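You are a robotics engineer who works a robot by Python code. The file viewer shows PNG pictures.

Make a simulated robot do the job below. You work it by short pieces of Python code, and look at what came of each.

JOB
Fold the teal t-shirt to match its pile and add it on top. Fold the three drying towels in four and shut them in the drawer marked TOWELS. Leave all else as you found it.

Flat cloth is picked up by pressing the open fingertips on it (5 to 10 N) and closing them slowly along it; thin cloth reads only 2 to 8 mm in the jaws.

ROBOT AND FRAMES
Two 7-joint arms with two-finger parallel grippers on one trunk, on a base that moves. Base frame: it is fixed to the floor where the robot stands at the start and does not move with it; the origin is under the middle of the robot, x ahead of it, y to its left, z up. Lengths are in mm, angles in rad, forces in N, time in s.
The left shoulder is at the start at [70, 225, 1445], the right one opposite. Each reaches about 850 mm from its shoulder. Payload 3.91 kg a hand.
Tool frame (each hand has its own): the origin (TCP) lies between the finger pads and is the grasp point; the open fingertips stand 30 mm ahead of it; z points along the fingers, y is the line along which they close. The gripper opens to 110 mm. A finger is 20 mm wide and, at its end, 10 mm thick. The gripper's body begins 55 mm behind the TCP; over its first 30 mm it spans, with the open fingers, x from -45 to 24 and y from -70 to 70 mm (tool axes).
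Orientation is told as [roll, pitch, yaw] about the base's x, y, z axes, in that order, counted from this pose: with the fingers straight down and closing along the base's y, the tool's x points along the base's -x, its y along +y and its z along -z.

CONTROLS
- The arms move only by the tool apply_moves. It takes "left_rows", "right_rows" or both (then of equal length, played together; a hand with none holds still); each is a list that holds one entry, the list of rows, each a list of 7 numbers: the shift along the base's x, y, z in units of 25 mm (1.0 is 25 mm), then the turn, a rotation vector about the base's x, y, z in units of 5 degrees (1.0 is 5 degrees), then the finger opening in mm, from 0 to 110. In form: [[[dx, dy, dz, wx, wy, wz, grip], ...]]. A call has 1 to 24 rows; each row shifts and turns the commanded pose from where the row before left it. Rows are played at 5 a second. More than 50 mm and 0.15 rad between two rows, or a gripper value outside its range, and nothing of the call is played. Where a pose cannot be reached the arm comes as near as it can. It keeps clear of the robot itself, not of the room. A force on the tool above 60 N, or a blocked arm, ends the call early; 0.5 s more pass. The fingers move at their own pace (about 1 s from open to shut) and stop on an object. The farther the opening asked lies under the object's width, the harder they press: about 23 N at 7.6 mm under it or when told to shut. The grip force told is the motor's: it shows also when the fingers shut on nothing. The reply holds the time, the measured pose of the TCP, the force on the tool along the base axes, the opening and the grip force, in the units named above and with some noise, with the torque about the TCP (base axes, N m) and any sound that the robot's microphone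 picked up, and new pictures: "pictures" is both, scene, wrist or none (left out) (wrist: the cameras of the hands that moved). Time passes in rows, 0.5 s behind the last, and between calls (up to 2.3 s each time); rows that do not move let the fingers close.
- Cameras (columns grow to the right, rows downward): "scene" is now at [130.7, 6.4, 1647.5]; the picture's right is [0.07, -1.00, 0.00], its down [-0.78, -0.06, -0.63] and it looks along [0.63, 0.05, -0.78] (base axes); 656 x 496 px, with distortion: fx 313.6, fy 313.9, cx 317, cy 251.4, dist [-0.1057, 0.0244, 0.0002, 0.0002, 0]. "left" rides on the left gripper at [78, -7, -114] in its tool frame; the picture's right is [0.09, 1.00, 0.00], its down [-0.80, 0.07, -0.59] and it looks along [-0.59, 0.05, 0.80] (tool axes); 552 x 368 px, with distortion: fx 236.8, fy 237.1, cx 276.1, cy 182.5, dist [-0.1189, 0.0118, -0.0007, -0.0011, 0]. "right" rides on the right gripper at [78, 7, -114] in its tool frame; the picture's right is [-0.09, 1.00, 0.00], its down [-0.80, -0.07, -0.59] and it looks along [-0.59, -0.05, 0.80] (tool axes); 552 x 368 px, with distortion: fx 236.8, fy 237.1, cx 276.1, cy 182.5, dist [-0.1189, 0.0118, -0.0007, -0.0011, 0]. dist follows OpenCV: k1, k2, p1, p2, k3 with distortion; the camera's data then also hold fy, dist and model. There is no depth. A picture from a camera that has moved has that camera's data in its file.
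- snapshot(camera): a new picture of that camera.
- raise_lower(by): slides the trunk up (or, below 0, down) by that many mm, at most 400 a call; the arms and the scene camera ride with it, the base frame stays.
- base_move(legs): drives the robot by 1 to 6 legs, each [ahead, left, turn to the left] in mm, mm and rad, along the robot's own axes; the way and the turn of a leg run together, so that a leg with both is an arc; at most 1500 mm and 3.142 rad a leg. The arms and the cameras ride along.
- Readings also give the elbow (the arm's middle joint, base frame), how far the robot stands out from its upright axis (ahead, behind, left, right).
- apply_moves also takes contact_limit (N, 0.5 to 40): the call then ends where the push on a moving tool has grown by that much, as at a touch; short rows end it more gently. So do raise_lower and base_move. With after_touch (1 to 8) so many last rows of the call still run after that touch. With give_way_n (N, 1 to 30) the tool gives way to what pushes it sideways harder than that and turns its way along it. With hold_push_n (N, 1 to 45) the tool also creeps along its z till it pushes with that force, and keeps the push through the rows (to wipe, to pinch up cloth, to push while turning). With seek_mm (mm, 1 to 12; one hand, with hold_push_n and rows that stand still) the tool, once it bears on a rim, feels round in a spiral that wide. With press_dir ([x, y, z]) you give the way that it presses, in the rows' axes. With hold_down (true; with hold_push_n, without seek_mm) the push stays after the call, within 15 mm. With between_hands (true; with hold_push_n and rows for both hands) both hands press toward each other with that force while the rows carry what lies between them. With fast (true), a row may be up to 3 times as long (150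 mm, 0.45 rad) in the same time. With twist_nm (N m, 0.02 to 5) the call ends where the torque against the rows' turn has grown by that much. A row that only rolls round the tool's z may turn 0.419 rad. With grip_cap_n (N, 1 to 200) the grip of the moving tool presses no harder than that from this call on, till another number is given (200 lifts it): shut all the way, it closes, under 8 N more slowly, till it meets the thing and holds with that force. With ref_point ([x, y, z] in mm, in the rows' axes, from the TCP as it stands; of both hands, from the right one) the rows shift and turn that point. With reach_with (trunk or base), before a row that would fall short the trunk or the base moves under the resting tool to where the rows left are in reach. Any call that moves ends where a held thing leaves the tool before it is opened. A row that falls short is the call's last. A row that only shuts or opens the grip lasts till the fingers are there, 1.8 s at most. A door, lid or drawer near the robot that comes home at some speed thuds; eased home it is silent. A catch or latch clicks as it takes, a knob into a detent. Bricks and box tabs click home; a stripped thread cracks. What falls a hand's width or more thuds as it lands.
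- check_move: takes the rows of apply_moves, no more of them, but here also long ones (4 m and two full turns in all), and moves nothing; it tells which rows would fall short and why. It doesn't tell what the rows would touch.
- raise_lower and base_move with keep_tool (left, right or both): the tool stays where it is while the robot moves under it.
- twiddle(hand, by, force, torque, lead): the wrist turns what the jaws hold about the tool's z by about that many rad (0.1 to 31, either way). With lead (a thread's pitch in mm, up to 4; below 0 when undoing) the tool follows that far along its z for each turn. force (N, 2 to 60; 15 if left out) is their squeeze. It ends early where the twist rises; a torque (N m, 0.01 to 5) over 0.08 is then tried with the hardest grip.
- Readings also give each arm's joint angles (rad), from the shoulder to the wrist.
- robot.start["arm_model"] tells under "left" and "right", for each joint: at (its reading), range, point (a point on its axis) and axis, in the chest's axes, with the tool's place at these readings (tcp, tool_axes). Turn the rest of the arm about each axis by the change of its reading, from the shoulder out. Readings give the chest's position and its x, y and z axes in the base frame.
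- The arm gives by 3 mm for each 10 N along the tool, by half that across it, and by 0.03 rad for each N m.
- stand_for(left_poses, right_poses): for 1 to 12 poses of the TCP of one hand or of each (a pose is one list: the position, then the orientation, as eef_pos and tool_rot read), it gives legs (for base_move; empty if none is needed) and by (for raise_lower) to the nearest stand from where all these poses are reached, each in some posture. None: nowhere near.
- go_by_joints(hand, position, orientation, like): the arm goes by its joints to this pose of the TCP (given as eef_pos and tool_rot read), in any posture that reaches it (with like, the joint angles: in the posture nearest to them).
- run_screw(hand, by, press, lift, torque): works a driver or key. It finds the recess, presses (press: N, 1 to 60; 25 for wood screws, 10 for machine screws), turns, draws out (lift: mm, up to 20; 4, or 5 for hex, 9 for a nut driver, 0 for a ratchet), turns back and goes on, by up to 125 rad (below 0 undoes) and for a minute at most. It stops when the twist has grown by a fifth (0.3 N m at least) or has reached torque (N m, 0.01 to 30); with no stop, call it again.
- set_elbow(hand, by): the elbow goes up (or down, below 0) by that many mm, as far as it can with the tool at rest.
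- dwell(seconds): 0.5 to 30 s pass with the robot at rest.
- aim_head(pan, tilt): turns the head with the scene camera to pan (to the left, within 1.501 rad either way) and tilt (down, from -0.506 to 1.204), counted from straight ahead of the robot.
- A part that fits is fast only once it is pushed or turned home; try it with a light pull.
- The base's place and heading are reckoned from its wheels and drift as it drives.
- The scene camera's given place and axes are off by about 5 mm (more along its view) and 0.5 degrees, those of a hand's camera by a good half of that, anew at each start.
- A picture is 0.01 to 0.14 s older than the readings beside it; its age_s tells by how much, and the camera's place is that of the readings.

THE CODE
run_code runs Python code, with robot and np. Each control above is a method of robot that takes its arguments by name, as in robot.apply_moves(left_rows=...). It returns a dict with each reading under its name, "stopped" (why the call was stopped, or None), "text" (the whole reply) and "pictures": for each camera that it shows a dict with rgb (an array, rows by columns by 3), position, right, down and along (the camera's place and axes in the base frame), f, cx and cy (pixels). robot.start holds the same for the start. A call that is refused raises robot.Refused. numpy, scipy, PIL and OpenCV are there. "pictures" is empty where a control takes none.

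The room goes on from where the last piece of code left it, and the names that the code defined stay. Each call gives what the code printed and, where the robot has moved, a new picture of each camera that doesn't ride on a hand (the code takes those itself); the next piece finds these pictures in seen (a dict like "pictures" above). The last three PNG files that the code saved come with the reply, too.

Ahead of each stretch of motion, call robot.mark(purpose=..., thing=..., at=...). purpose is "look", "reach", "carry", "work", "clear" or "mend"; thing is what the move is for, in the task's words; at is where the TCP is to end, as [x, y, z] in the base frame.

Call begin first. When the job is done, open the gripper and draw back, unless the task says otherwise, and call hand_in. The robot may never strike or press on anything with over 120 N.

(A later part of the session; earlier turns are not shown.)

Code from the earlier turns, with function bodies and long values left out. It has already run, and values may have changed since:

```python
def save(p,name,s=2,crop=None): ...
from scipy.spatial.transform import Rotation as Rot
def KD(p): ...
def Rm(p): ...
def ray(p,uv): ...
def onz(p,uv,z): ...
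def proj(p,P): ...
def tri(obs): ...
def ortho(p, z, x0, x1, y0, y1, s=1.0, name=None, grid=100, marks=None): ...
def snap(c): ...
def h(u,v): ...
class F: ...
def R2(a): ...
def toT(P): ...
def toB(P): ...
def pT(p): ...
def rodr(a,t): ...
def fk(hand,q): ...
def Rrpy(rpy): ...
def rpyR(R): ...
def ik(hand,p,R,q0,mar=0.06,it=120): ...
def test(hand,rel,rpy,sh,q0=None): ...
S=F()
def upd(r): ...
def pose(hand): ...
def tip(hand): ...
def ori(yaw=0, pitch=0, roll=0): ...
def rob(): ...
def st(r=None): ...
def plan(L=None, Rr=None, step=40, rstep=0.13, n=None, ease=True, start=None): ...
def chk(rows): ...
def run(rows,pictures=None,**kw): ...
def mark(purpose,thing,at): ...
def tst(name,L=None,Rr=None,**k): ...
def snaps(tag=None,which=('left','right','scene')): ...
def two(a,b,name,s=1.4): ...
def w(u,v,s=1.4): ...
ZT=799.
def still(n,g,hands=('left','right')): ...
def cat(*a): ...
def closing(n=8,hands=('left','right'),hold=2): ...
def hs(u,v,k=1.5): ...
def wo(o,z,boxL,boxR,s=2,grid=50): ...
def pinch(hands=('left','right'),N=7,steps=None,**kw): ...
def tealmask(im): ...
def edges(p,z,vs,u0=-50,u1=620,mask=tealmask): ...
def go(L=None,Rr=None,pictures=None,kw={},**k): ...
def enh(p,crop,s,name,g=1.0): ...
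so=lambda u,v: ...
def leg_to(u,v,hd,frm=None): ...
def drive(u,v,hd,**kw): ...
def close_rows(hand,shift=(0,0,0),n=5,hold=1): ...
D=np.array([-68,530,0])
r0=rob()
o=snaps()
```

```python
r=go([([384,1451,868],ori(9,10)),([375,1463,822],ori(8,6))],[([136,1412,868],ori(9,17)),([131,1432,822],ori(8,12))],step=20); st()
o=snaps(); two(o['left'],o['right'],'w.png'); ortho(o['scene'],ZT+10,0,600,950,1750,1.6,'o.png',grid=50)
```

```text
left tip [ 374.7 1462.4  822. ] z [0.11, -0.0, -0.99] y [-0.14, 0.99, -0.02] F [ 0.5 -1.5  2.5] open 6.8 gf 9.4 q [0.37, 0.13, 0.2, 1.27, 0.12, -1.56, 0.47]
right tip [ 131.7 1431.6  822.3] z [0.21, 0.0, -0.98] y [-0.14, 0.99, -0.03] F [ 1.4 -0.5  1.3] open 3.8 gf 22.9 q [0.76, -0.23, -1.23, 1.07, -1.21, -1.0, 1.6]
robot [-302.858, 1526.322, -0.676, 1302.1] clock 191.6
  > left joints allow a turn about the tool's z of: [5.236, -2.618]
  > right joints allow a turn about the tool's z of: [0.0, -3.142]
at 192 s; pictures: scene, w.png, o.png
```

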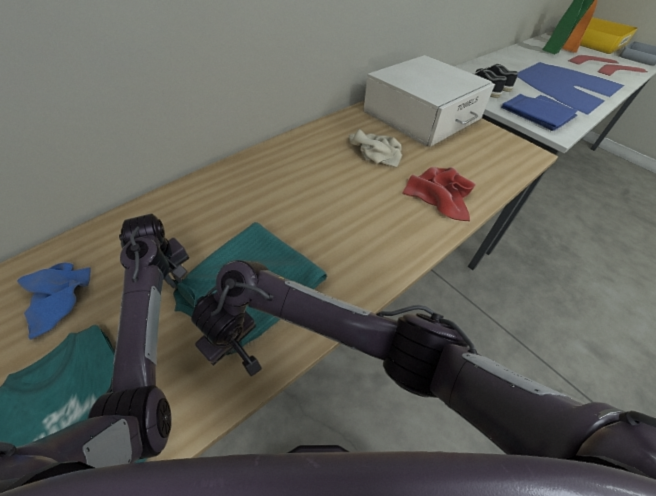

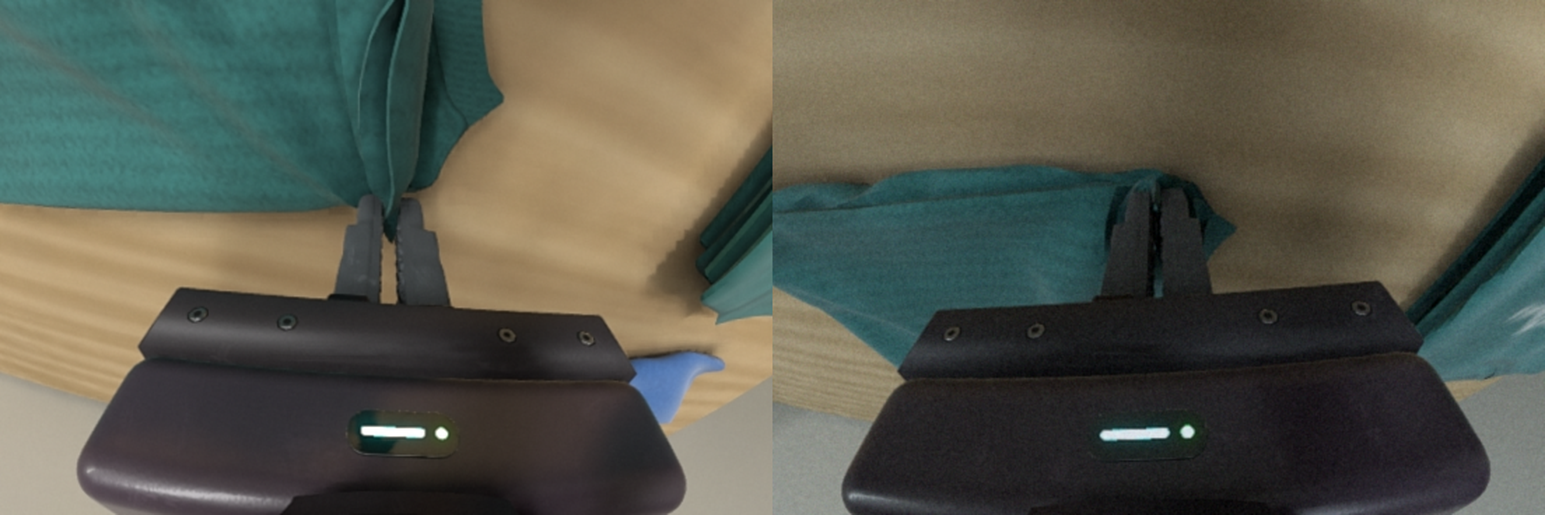

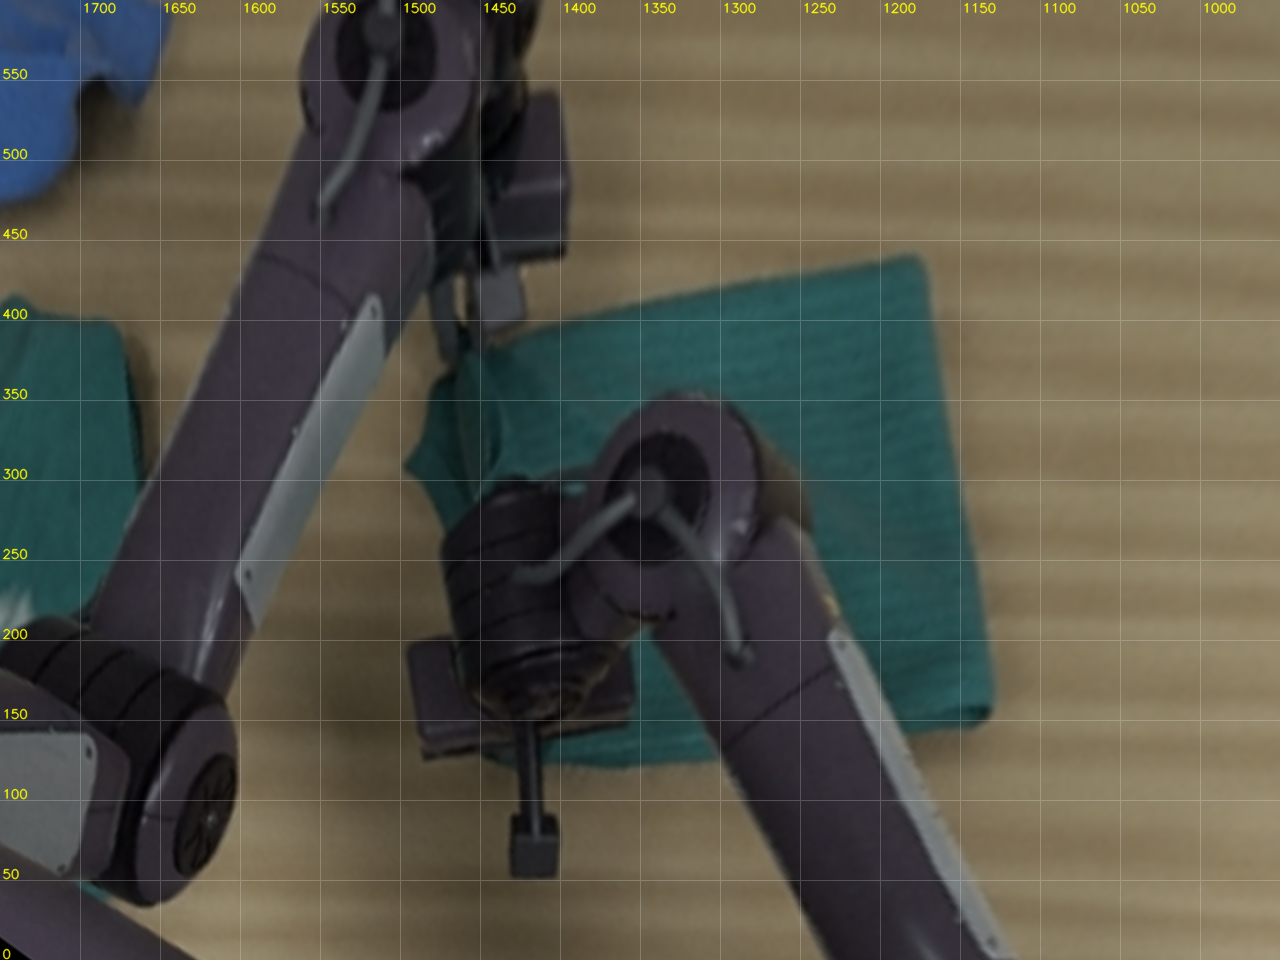

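```python
mark("clear","teal t-shirt",[380,1480,930])
r=run({'left_rows':[[0,0,0,0,0,0,30.]],'right_rows':[[0,0,0,0,0,0,30.]]})
rows=tst('sweep',[([371,1492,824],None),([368,1508,850],None),([385,1470,915],ori(9,12),50)],[([135,1456,824],None),([136,1468,850],ori(8,16)),([145,1420,915],ori(9,22),50)],step=22)
```

```text
sweep 8 right hand would fall short: row 2 (row 2: the arm would meet the robot's body; short by 8.0 mm and 0.0 rad; another posture of the arm reaches the last pose; with reach_with the robot looks for a place from which the rows are in reach)
at 193 s; pictures: scene
```

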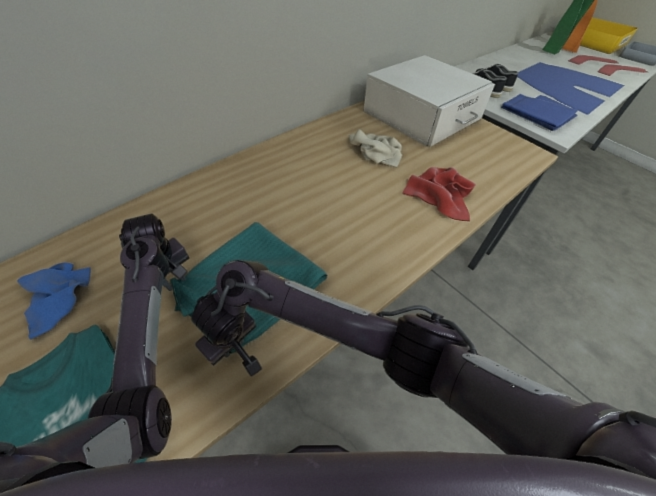

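```python
r=go([([371,1492,824],None),([368,1508,850],None),([385,1470,915],ori(9,12),50)],[([132,1456,824],ori(8,13,8)),([132,1468,850],ori(8,16,10)),([145,1415,915],ori(9,22),50)],step=22); st()
o=snaps(); two(o['left'],o['right'],'w.png'); ortho(o['scene'],ZT+10,0,600,950,1750,1.6,'o.png',grid=50)
```

```text
left tip [ 386.4 1469.6  915.6] z [0.21, 0.0, -0.98] y [-0.15, 0.99, -0.03] F [-2.3 -0.5  0.6] open 50.5 gf 0.0 q [0.36, 0.18, 0.16, 1.52, 0.14, -1.72, 0.5]
right tip [ 144.2 1414.4  914.7] z [0.38, -0.0, -0.93] y [-0.14, 0.99, -0.06] F [ 3.   1.6 -0.9] open 50.9 gf 0.1 q [0.78, -0.16, -1.11, 1.38, -1.42, -1.12, 1.78]
robot [-302.858, 1526.322, -0.676, 1302.0] clock 195.4
  > left joints allow a turn about the tool's z of: [0.175, -3.491]
  > right joints allow a turn about the tool's z of: [0.698, -5.236]
at 195 s; pictures: scene, w.png, o.png
```

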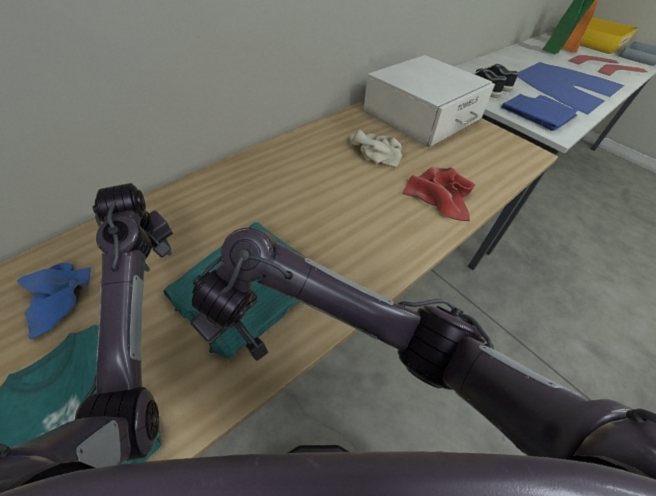

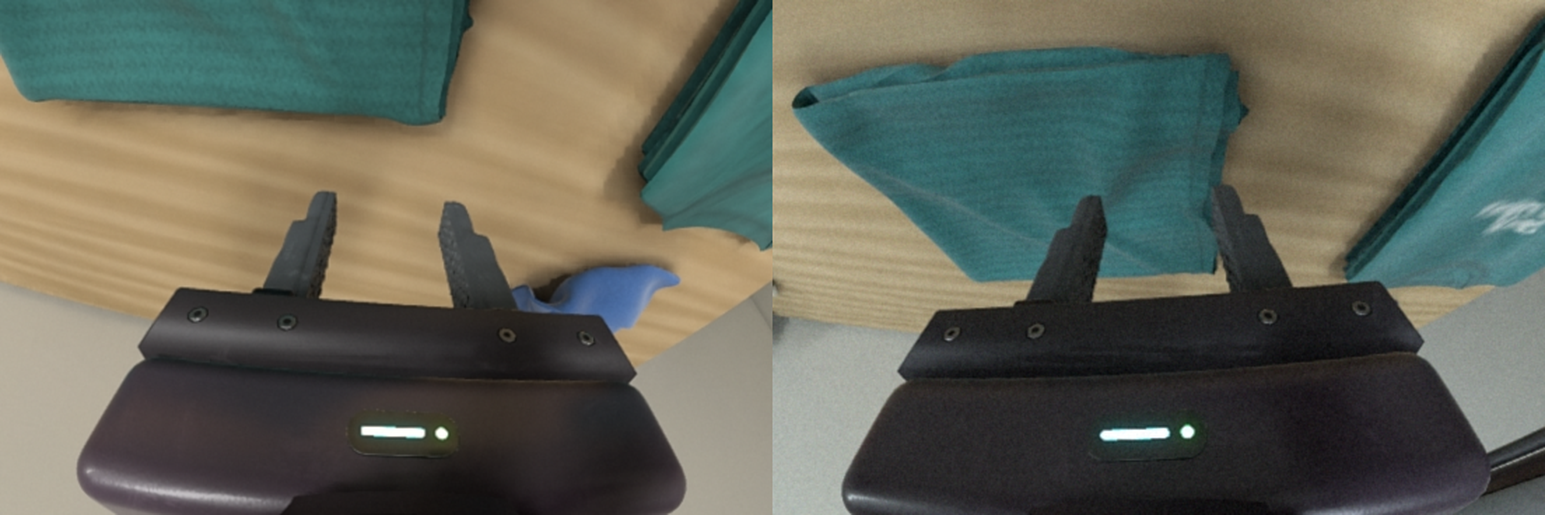

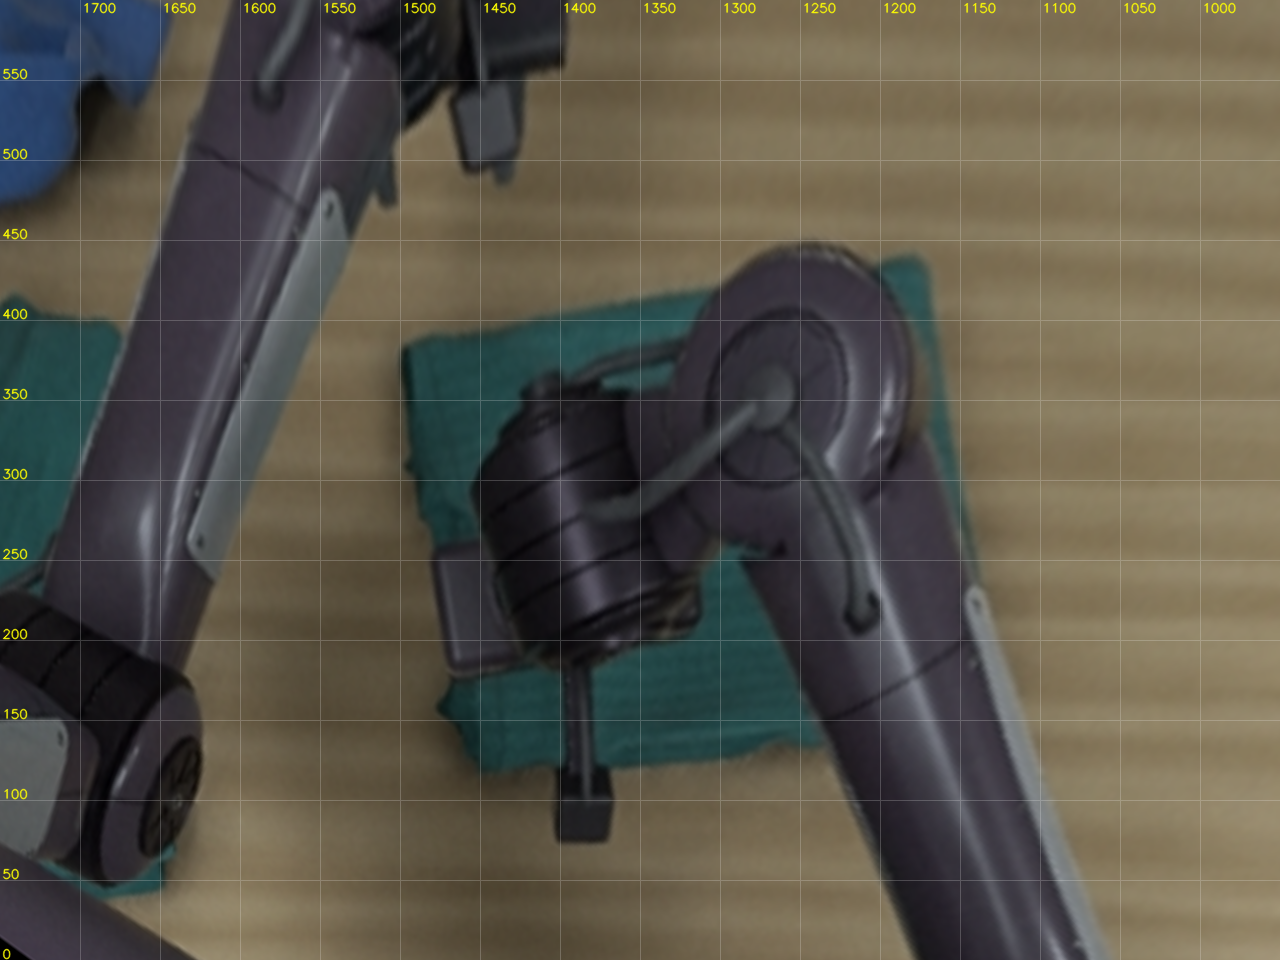

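```python
mark("reach","folded teal t-shirt",[418,1188,840])
r=drive(-262,1340,rob()[2])
r=go([([420,1195,862],ori(9,5),56)],[([168,1153,862],ori(9,10),56)],step=35); st()
o=snaps(); two(o['left'],o['right'],'w.png'); wo(o,815,(300,520,1080,1300),(60,280,1050,1270),3,20)
```

```text
left tip [ 426.6 1284.1  915.6] z [0.21, 0.0, -0.98] y [-0.16, 0.99, -0.03] F [-0.1 -1.   0.6] open 50.5 gf 0.2 q [0.36, 0.19, 0.16, 1.52, 0.14, -1.72, 0.5]
right tip [ 185.6 1227.6  914.5] z [0.38, -0.0, -0.93] y [-0.15, 0.99, -0.06] F [ 1.6  2.  -1.9] open 50.9 gf 0.0 q [0.78, -0.16, -1.11, 1.37, -1.41, -1.12, 1.77]
robot [-260.292, 1339.171, -0.676, 1302.0] clock 197.6
left tip [ 419.3 1195.4  862.6] z [0.09, 0.0, -1.0] y [-0.16, 0.99, -0.01] F [ 0.1 -0.2  0.3] open 55.9 gf 0.0 q [0.55, 0.1, 0.04, 1.14, 0.16, -1.62, 0.59]
right tip [ 168.  1153.   862.1] z [0.18, 0.0, -0.98] y [-0.15, 0.99, -0.03] F [ 1.   1.3 -1.3] open 55.9 gf 0.0 q [0.84, -0.09, -1.09, 1.17, -1.46, -0.93, 1.67]
robot [-260.292, 1339.171, -0.676, 1302.7] clock 199.0
  > left joints allow a turn about the tool's z of: [5.236, -3.84]
  > right joints allow a turn about the tool's z of: [1.222, -5.585]
at 199 s; pictures: scene, w.png, wo.png
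```

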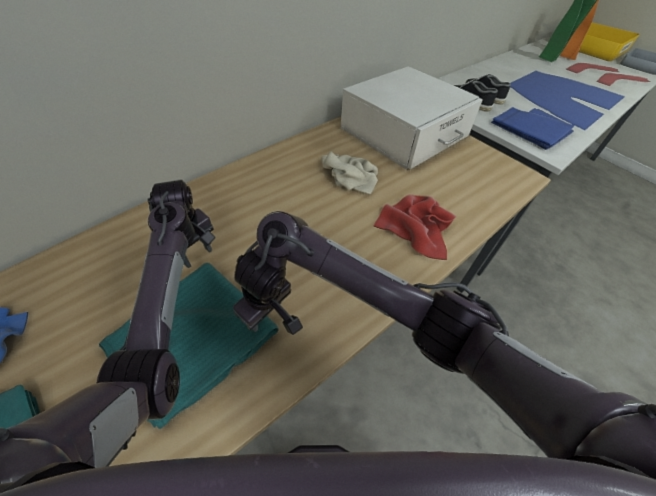

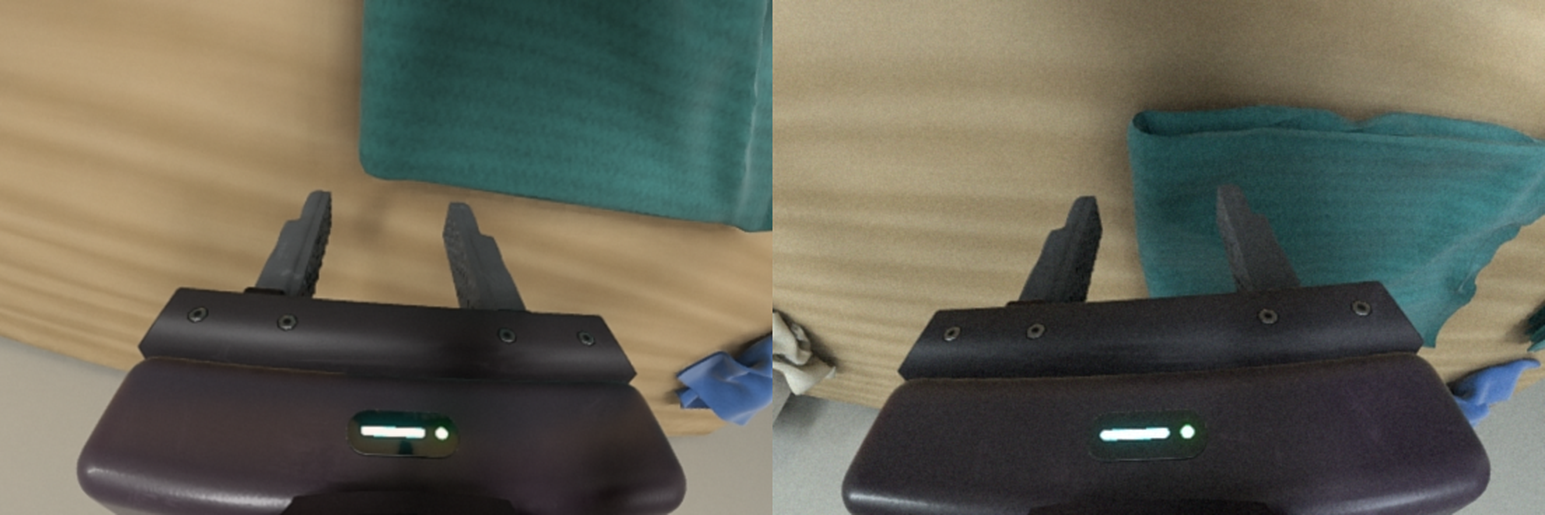

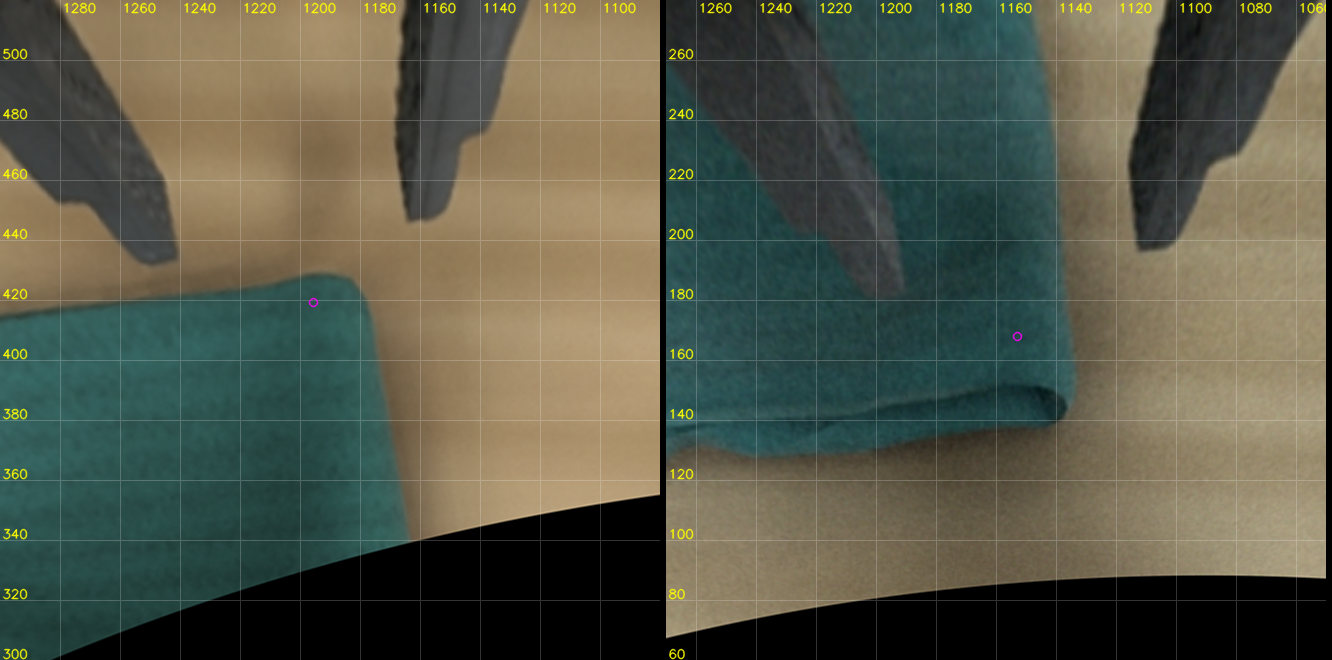

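```python
r=go([([404,1194,840],ori(9,2,6),52),([404,1194,811],None)],[([164,1156,840],ori(9,4,6),52),([164,1156,811],None)],step=16)
r=run(still(4,None),hold_push_n=6); st()
o=snaps(which=('left','right')); two(o['left'],o['right'],'w0.png')
mark("carry","folded teal t-shirt",[45,1880,885])
rows={**close_rows('left',(-2,14,0)),**close_rows('right',(-2,14,0))}; t=chk(rows); print(t)
if 'every row' in t:
    r=run(rows); st()
    o=snaps(which=('left','right')); two(o['left'],o['right'],'w.png')
```

```text
left tip [ 404.7 1193.6  807.2] z [0.03, 0.1, -0.99] y [-0.15, 0.98, 0.1] F [ 0.9 -0.8  3.3] open 52.8 gf 0.4 q [0.61, 0.1, -0.03, 0.9, 0.17, -1.54, 0.63]
right tip [ 164.5 1156.9  804.9] z [0.06, 0.11, -0.99] y [-0.15, 0.98, 0.1] F [-1.  -1.   4.1] open 52.8 gf 0.1 q [0.87, -0.14, -1.16, 0.9, -1.32, -0.74, 1.49]
robot [-260.292, 1339.171, -0.676, 1301.7] clock 201.9
  > left joints allow a turn about the tool's z of: [5.061, -3.491]
  > right joints allow a turn about the tool's z of: [1.745, -5.411]
every row is in reach
left tip [ 401.7 1206.1  808.5] z [0.03, 0.1, -0.99] y [-0.15, 0.98, 0.09] F [ 0.6 -3.7  3.3] open 9.9 gf 23.5 q [0.56, 0.11, -0.01, 0.97, 0.17, -1.57, 0.61]
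right tip [ 163.6 1169.5  806.7] z [0.07, 0.1, -0.99] y [-0.15, 0.98, 0.09] F [ 2.4 -2.6  7.3] open 8.7 gf 19.6 q [0.86, -0.15, -1.17, 0.92, -1.32, -0.76, 1.51]
robot [-260.31, 1339.072, -0.676, 1301.7] clock 204.8
  > left joints allow a turn about the tool's z of: [5.236, -3.665]
  > right joints allow a turn about the tool's z of: [1.396, -5.236]
at 205 s; pictures: scene, w0.png, w.png
```

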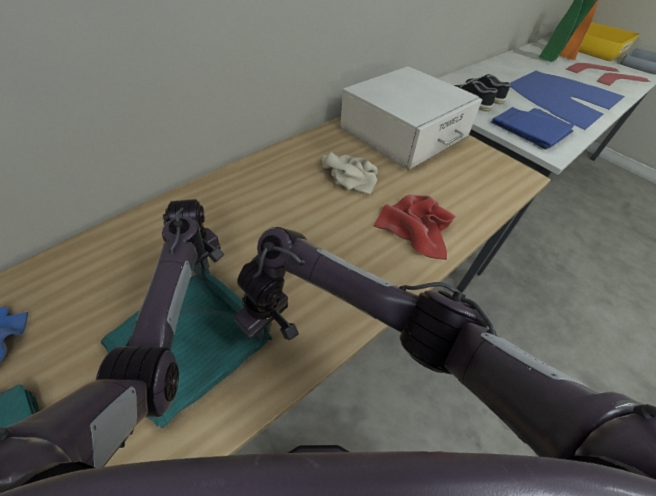

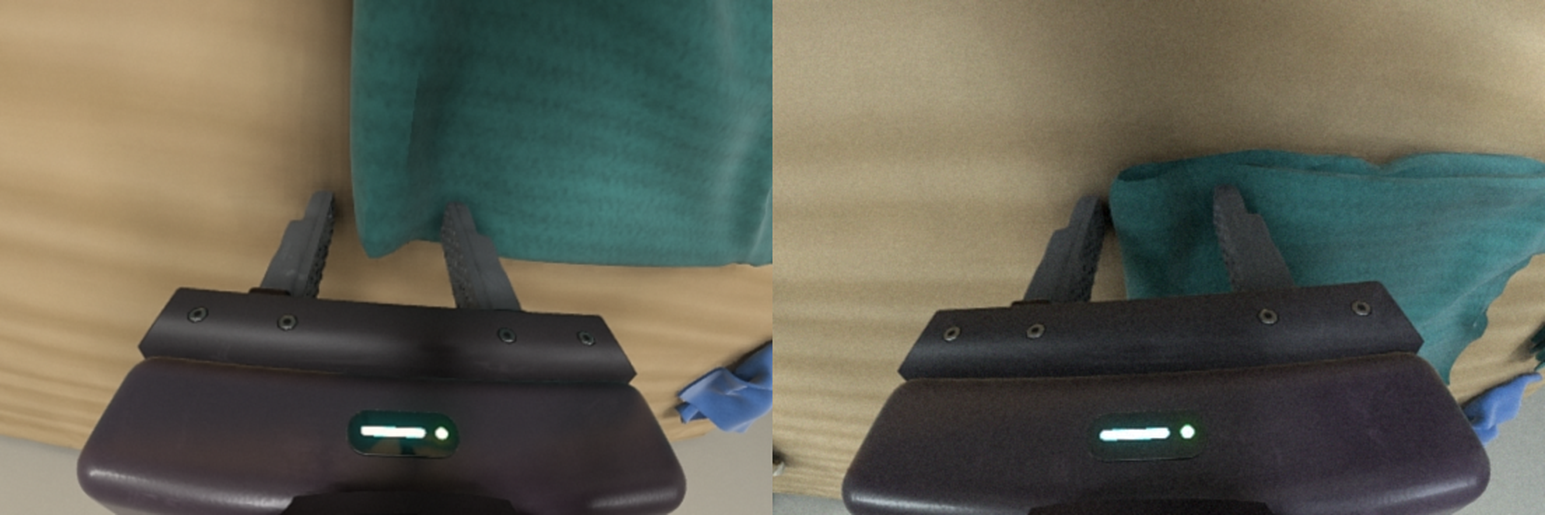

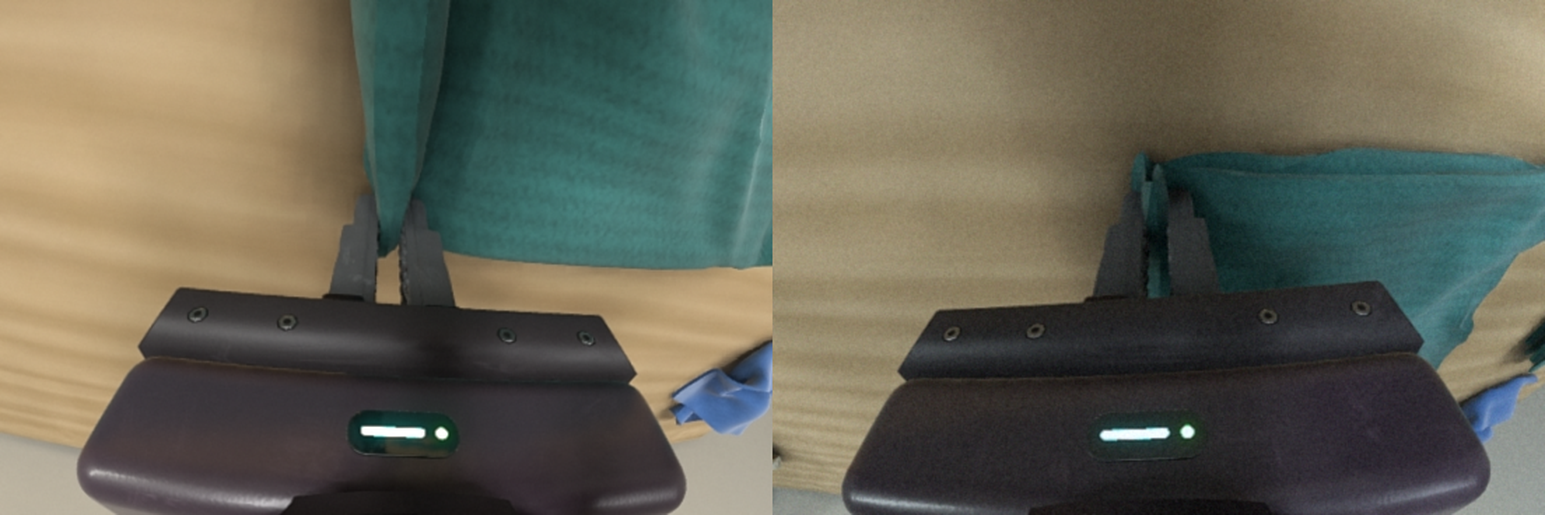

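```python
def oriH(hd,yaw=0,pitch=0,roll=0): return R2(np.radians(hd))@ori(yaw,pitch,roll)
def pair(c,ang,sep,pitch,yl=90,yr=90,roll=0):
    # c centre, ang = heading that the pair faces (deg); left hand lies to the left of it
    d=np.array([-np.sin(np.radians(ang)),np.cos(np.radians(ang)),0])*sep/2; c=np.array(c,float)
    return (c+d,oriH(ang,yl,pitch,roll)),(c-d,oriH(ang,yr,pitch,-roll))
def pairs(lst,**k):
    P=[pair(*a,**k) for a in lst]; return [p[0] for p in P],[p[1] for p in P]
def lean(R,hd,deg): return R2(np.radians(hd))@Rot.from_euler('y',-deg,degrees=True).as_matrix()@R2(-np.radians(hd))@R
Lw,Rw=pairs([([283,1185,860],-81.4,242,2),([275,1150,960],-78,243,14),([255,1080,1085],-62,243,32),([215,990,1200],-39,243,50)])
Lw[0]=(Lw[0][0],lean(Lw[0][1],0,8)); Rw[0]=(Rw[0][0],lean(Rw[0][1],0,12))
Lw[1]=(Lw[1][0],lean(Lw[1][1],0,14)); Rw[1]=(Rw[1][0],lean(Rw[1][1],0,18))
Lw[2]=(Lw[2][0],lean(Lw[2][1],20,10)); Rw[2]=(Rw[2][0],lean(Rw[2][1],20,10))
rows=tst('lift',Lw,Rw,step=28)
```

```text
lift 19 every row is in reach
at 205 s; pictures: scene
```

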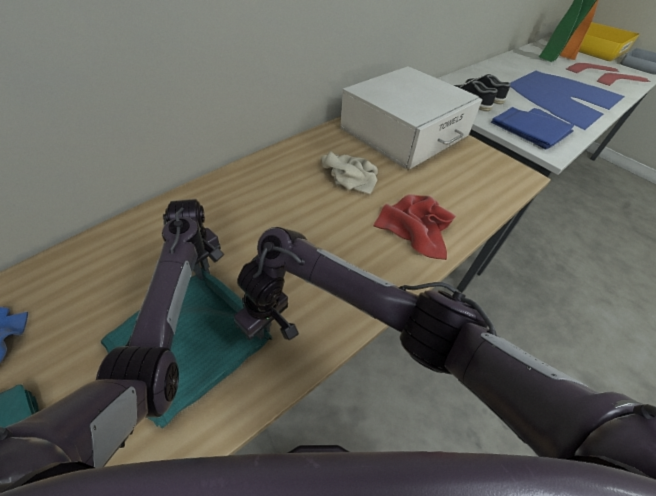

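```python
r=run(rows); st()
o=snaps(); two(o['left'],o['right'],'w.png'); save(o['scene'],'s.png',3.5,(150,60,500,340))
```

```text
left tip [ 292. 1086. 1197.] z [0.59, -0.48, -0.65] y [-0.5, 0.41, -0.76] F [-1.2  3.  -2.5] open 8.4 gf 19.0 q [0.58, 0.26, -0.47, 2.13, 0.52, -1.77, 1.58]
right tip [ 137.5  896.6 1196. ] z [0.59, -0.48, -0.64] y [-0.5, 0.4, -0.77] F [ 4.1  2.5 -2. ] open 8.0 gf 17.5 q [2.32, 0.5, -2.06, 2.02, -1.12, -0.33, 1.48]
robot [-260.292, 1339.171, -0.676, 1301.7] clock 209.7
  > left joints allow a turn about the tool's z of: [1.396, -1.745]
  > right joints allow a turn about the tool's z of: [1.571, -4.712]
at 210 s; pictures: scene, w.png, s.png
```

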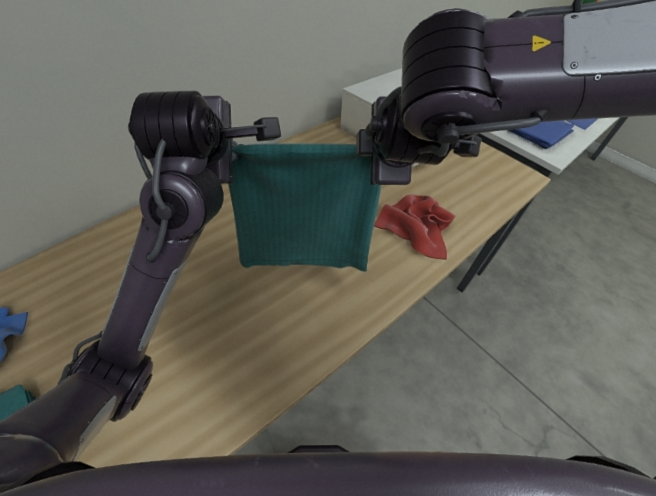

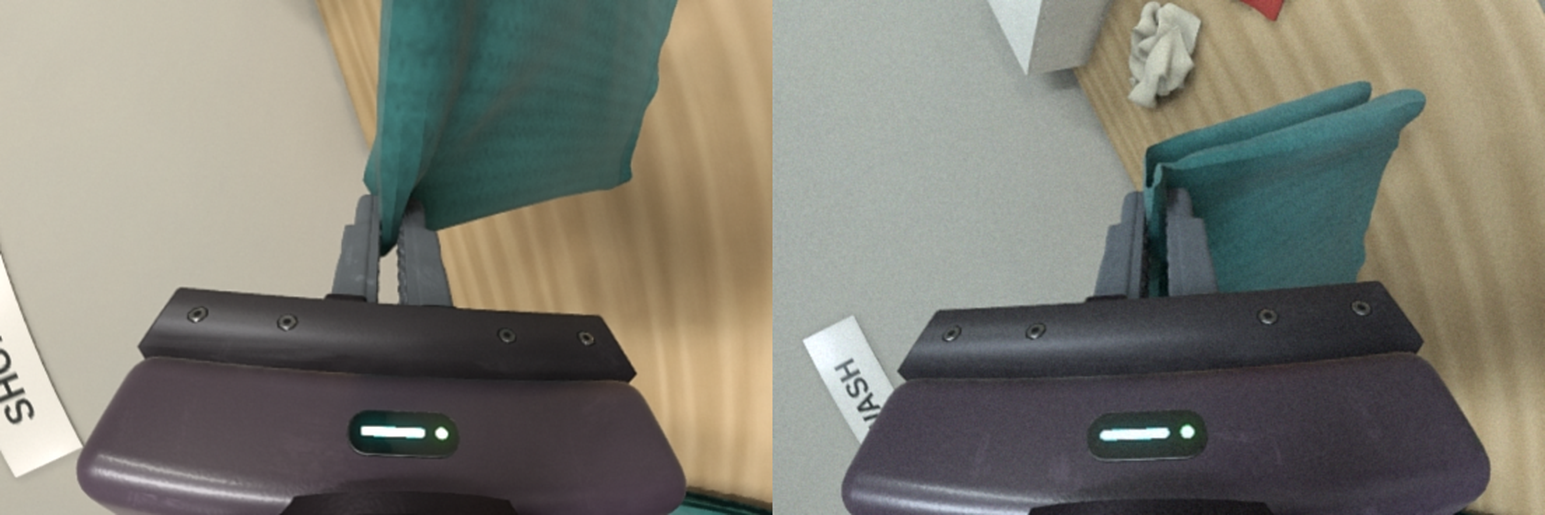

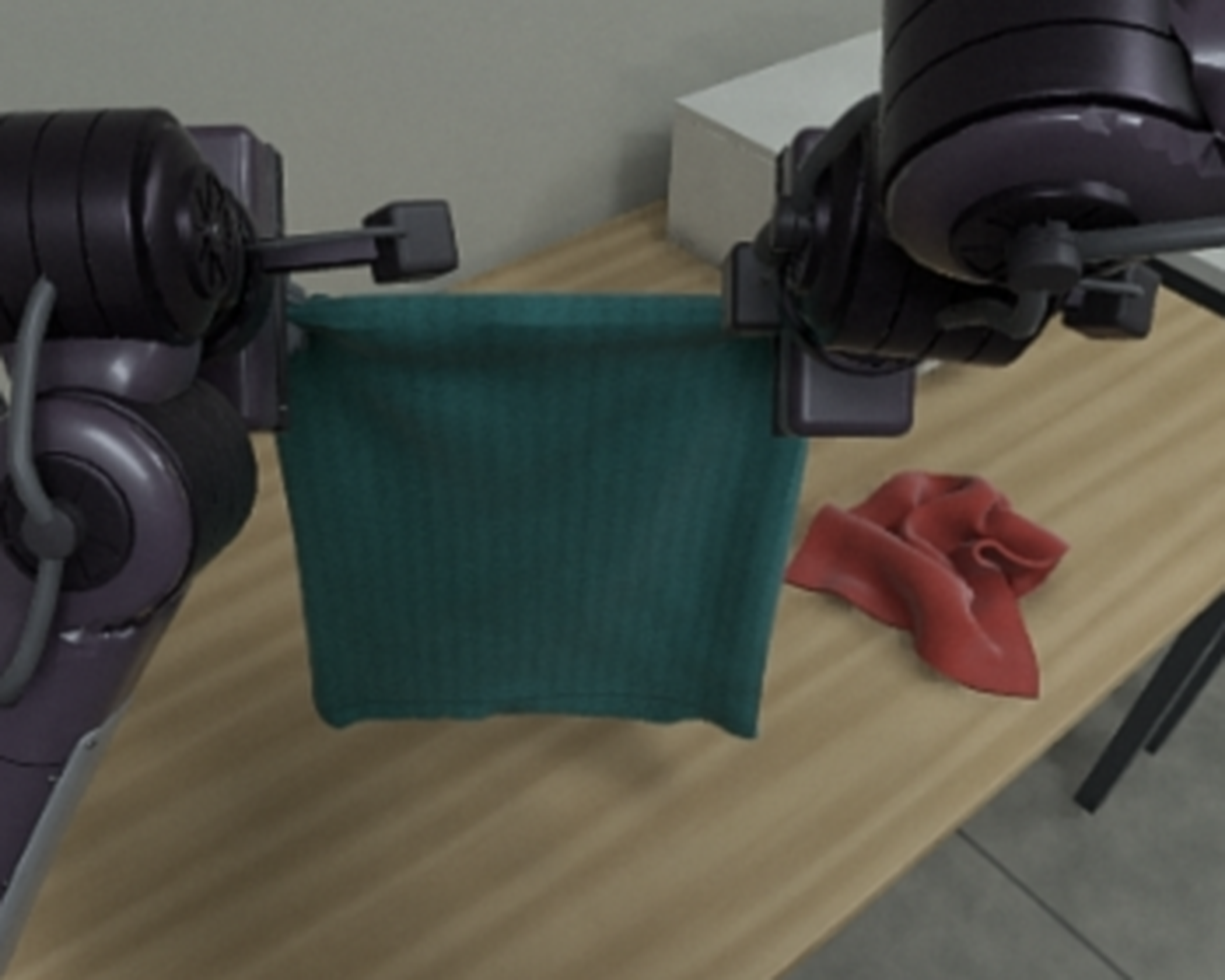

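```python
r=drive(-305,1745,np.radians(5.5))
r=upd(robot.dwell(seconds=1.0))
o=snaps(); two(o['left'],o['right'],'w.png'); ortho(o['scene'],838,-100,700,1500,2100,1.5,'o.png',grid=50); print(toT(S.last['right_elbow']),toT(S.last['left_elbow']))
```

```text
left tip [ 272.5 1931.  1197.7] z [0.76, 0.05, -0.64] y [-0.64, -0.04, -0.76] F [-2.8 -1.8 -2.5] open 8.0 gf 18.5 q [0.59, 0.27, -0.48, 2.13, 0.52, -1.77, 1.59]
right tip [ 285.8 1687.2 1196.5] z [0.77, 0.04, -0.64] y [-0.64, -0.04, -0.77] F [ 3.4  2.8 -1.7] open 8.0 gf 17.2 q [2.32, 0.5, -2.06, 2.02, -1.12, -0.33, 1.48]
robot [-304.317, 1747.424, 0.067, 1301.7] clock 214.0
[  -8.5 1409.6 1481. ] [ -77.1 2057.1 1069. ]
at 215 s; pictures: scene, w.png, o.png
```

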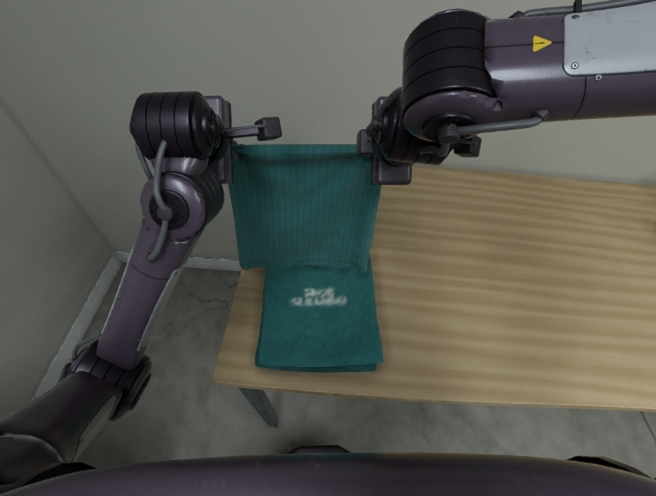

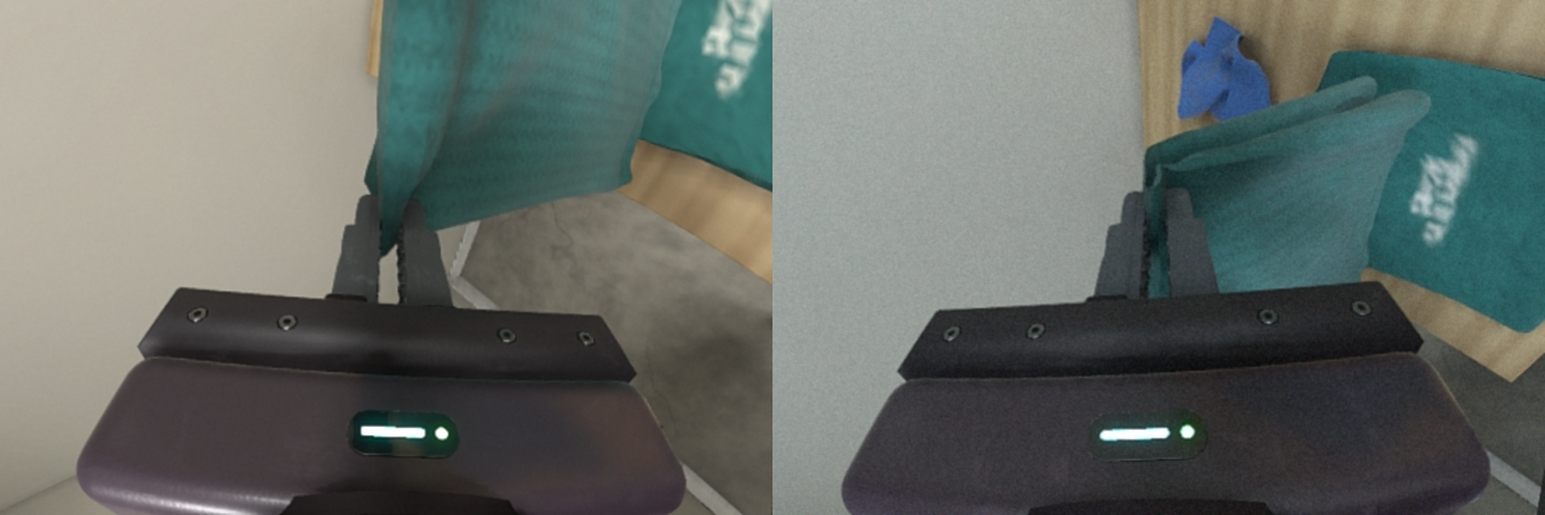

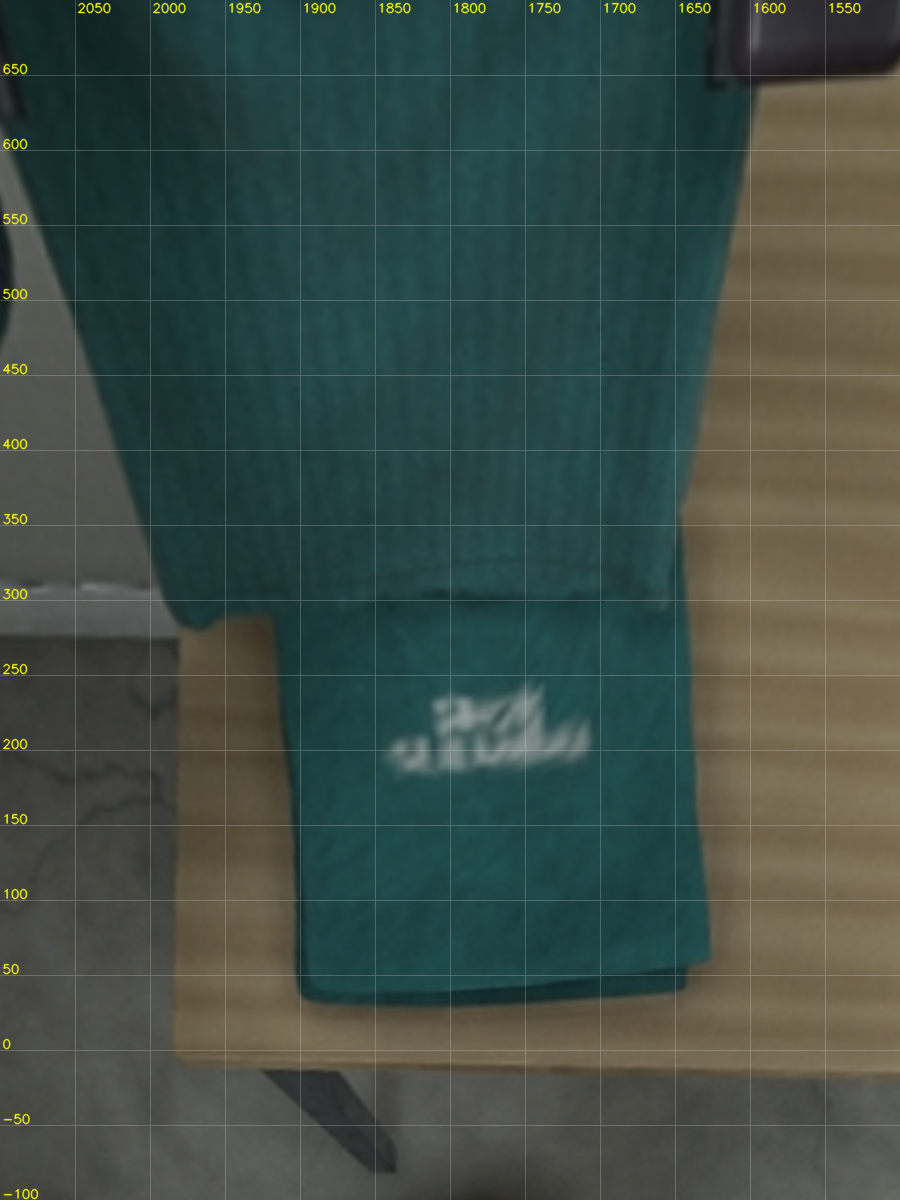

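```python
so=lambda u,v,z=838: proj(o['scene'],[u,v,z])
print('near-left',tri([(o['scene'],so(38,1897)),(o['right'],w(1531,331))]))
print('print C',tri([(o['scene'],so(193,1838)),(o['right'],w(1433,242)),(o['left'],w(727,94))]))
print('print G',tri([(o['scene'],so(205,1708)),(o['right'],w(1470,137))]))
print('table corner',tri([(o['scene'],so(-6,1984)),(o['right'],w(1512,381))]))
for z in(830,838): print(z,'R cam',onz(o['right'],[w(1334,52),w(1545,78),w(1531,331),w(1370,268)],z).round().tolist(),'L cam',onz(o['left'],[w(640,139),w(772,188)],z).round().tolist())
print('hem right corner',tri([(o['scene'],so(292,1660)),(o['right'],w(1425,98))]))
print('hem left corner',tri([(o['scene'],so(282,1972)),(o['left'],w(630,182))]))
```

```text
near-left (array([  42.8, 1900. ,  821.4]), [array([0.2, 0.2]), array([-0.4,  0.2])])
print C (array([ 193.6, 1842. ,  833.8]), [array([-1.5,  0.5]), array([0.7, 0.7]), array([-0.7, -3.7])])
print G (array([ 206.1, 1708.1,  836.5]), [array([-0.1, -0.1]), array([ 0.2, -0.1])])
table corner (array([   6.2, 2000.8,  795.7]), [array([-0.8, -0.9]), array([ 1.3, -0.4])])
830 R cam [[382.0, 1651.0, 830.0], [162.0, 1637.0, 830.0], [45.0, 1894.0, 830.0], [254.0, 1923.0, 830.0]] L cam [[250.0, 1923.0, 830.0], [106.0, 1909.0, 830.0]]
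838 R cam [[378.0, 1651.0, 838.0], [163.0, 1636.0, 838.0], [47.0, 1889.0, 838.0], [252.0, 1917.0, 838.0]] L cam [[249.0, 1921.0, 838.0], [108.0, 1908.0, 838.0]]
hem right corner (array([ 250.3, 1669.5,  899.1]), [array([-0.4, -0.3]), array([ 0.8, -0.6])])
hem left corner (array([ 223.8, 1945.6,  923.7]), [array([-0.7, -0.1]), array([ 0.5, -1.1])])
at 215 s; pictures: none, as the robot has not moved
```

```python
def ax(u,z): return [u,1764+(u-50)*np.tan(np.radians(5)),z]
A1=[(ax(390,1185),5,243,50),(ax(428,1128),5,243,48)]
A2=[(ax(370,1103),5,243,47),(ax(235,995),5,243,44),(ax(130,895),5,243,40),(ax(85,860),5,243,37)]
tst('lay',*pairs(A1+A2+[(ax(71,851),5,243,36)]),step=28)
```

```text
lay 25 every row is in reach
at 215 s; pictures: scene
```

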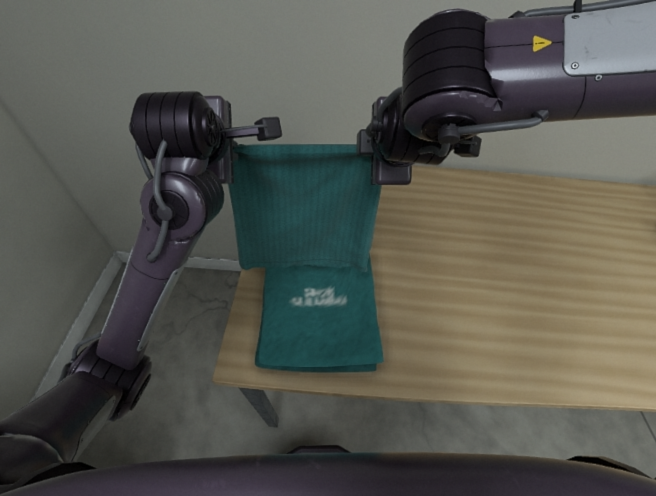

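```python
mark("carry","folded teal t-shirt",[55,1886,875])
r=go(*pairs([(ax(390,1190),5,243,50),(ax(428,1140),5,243,48)]),step=24); st()
o=snaps(); two(o['left'],o['right'],'w.png'); save(o['scene'],'s.png',4,(190,100,450,390))
```

```text
left tip [ 418.1 1919.  1140.5] z [0.74, 0.06, -0.67] y [-0.67, -0.06, -0.74] F [-3.  -0.7 -1.6] open 8.0 gf 18.7 q [0.73, -0.01, -0.35, 1.52, 0.45, -1.41, 1.49]
right tip [ 438.1 1676.6 1140. ] z [0.74, 0.06, -0.67] y [-0.67, -0.06, -0.74] F [ 2.5  3.6 -0.5] open 8.0 gf 16.7 q [2.06, 0.38, -2.18, 1.44, -0.79, -0.23, 1.06]
robot [-304.317, 1747.424, 0.067, 1301.4] clock 218.3
  > left joints allow a turn about the tool's z of: [6.283, -1.396]
  > right joints allow a turn about the tool's z of: [5.236, -4.189]
at 219 s; pictures: scene, w.png, s.png
```

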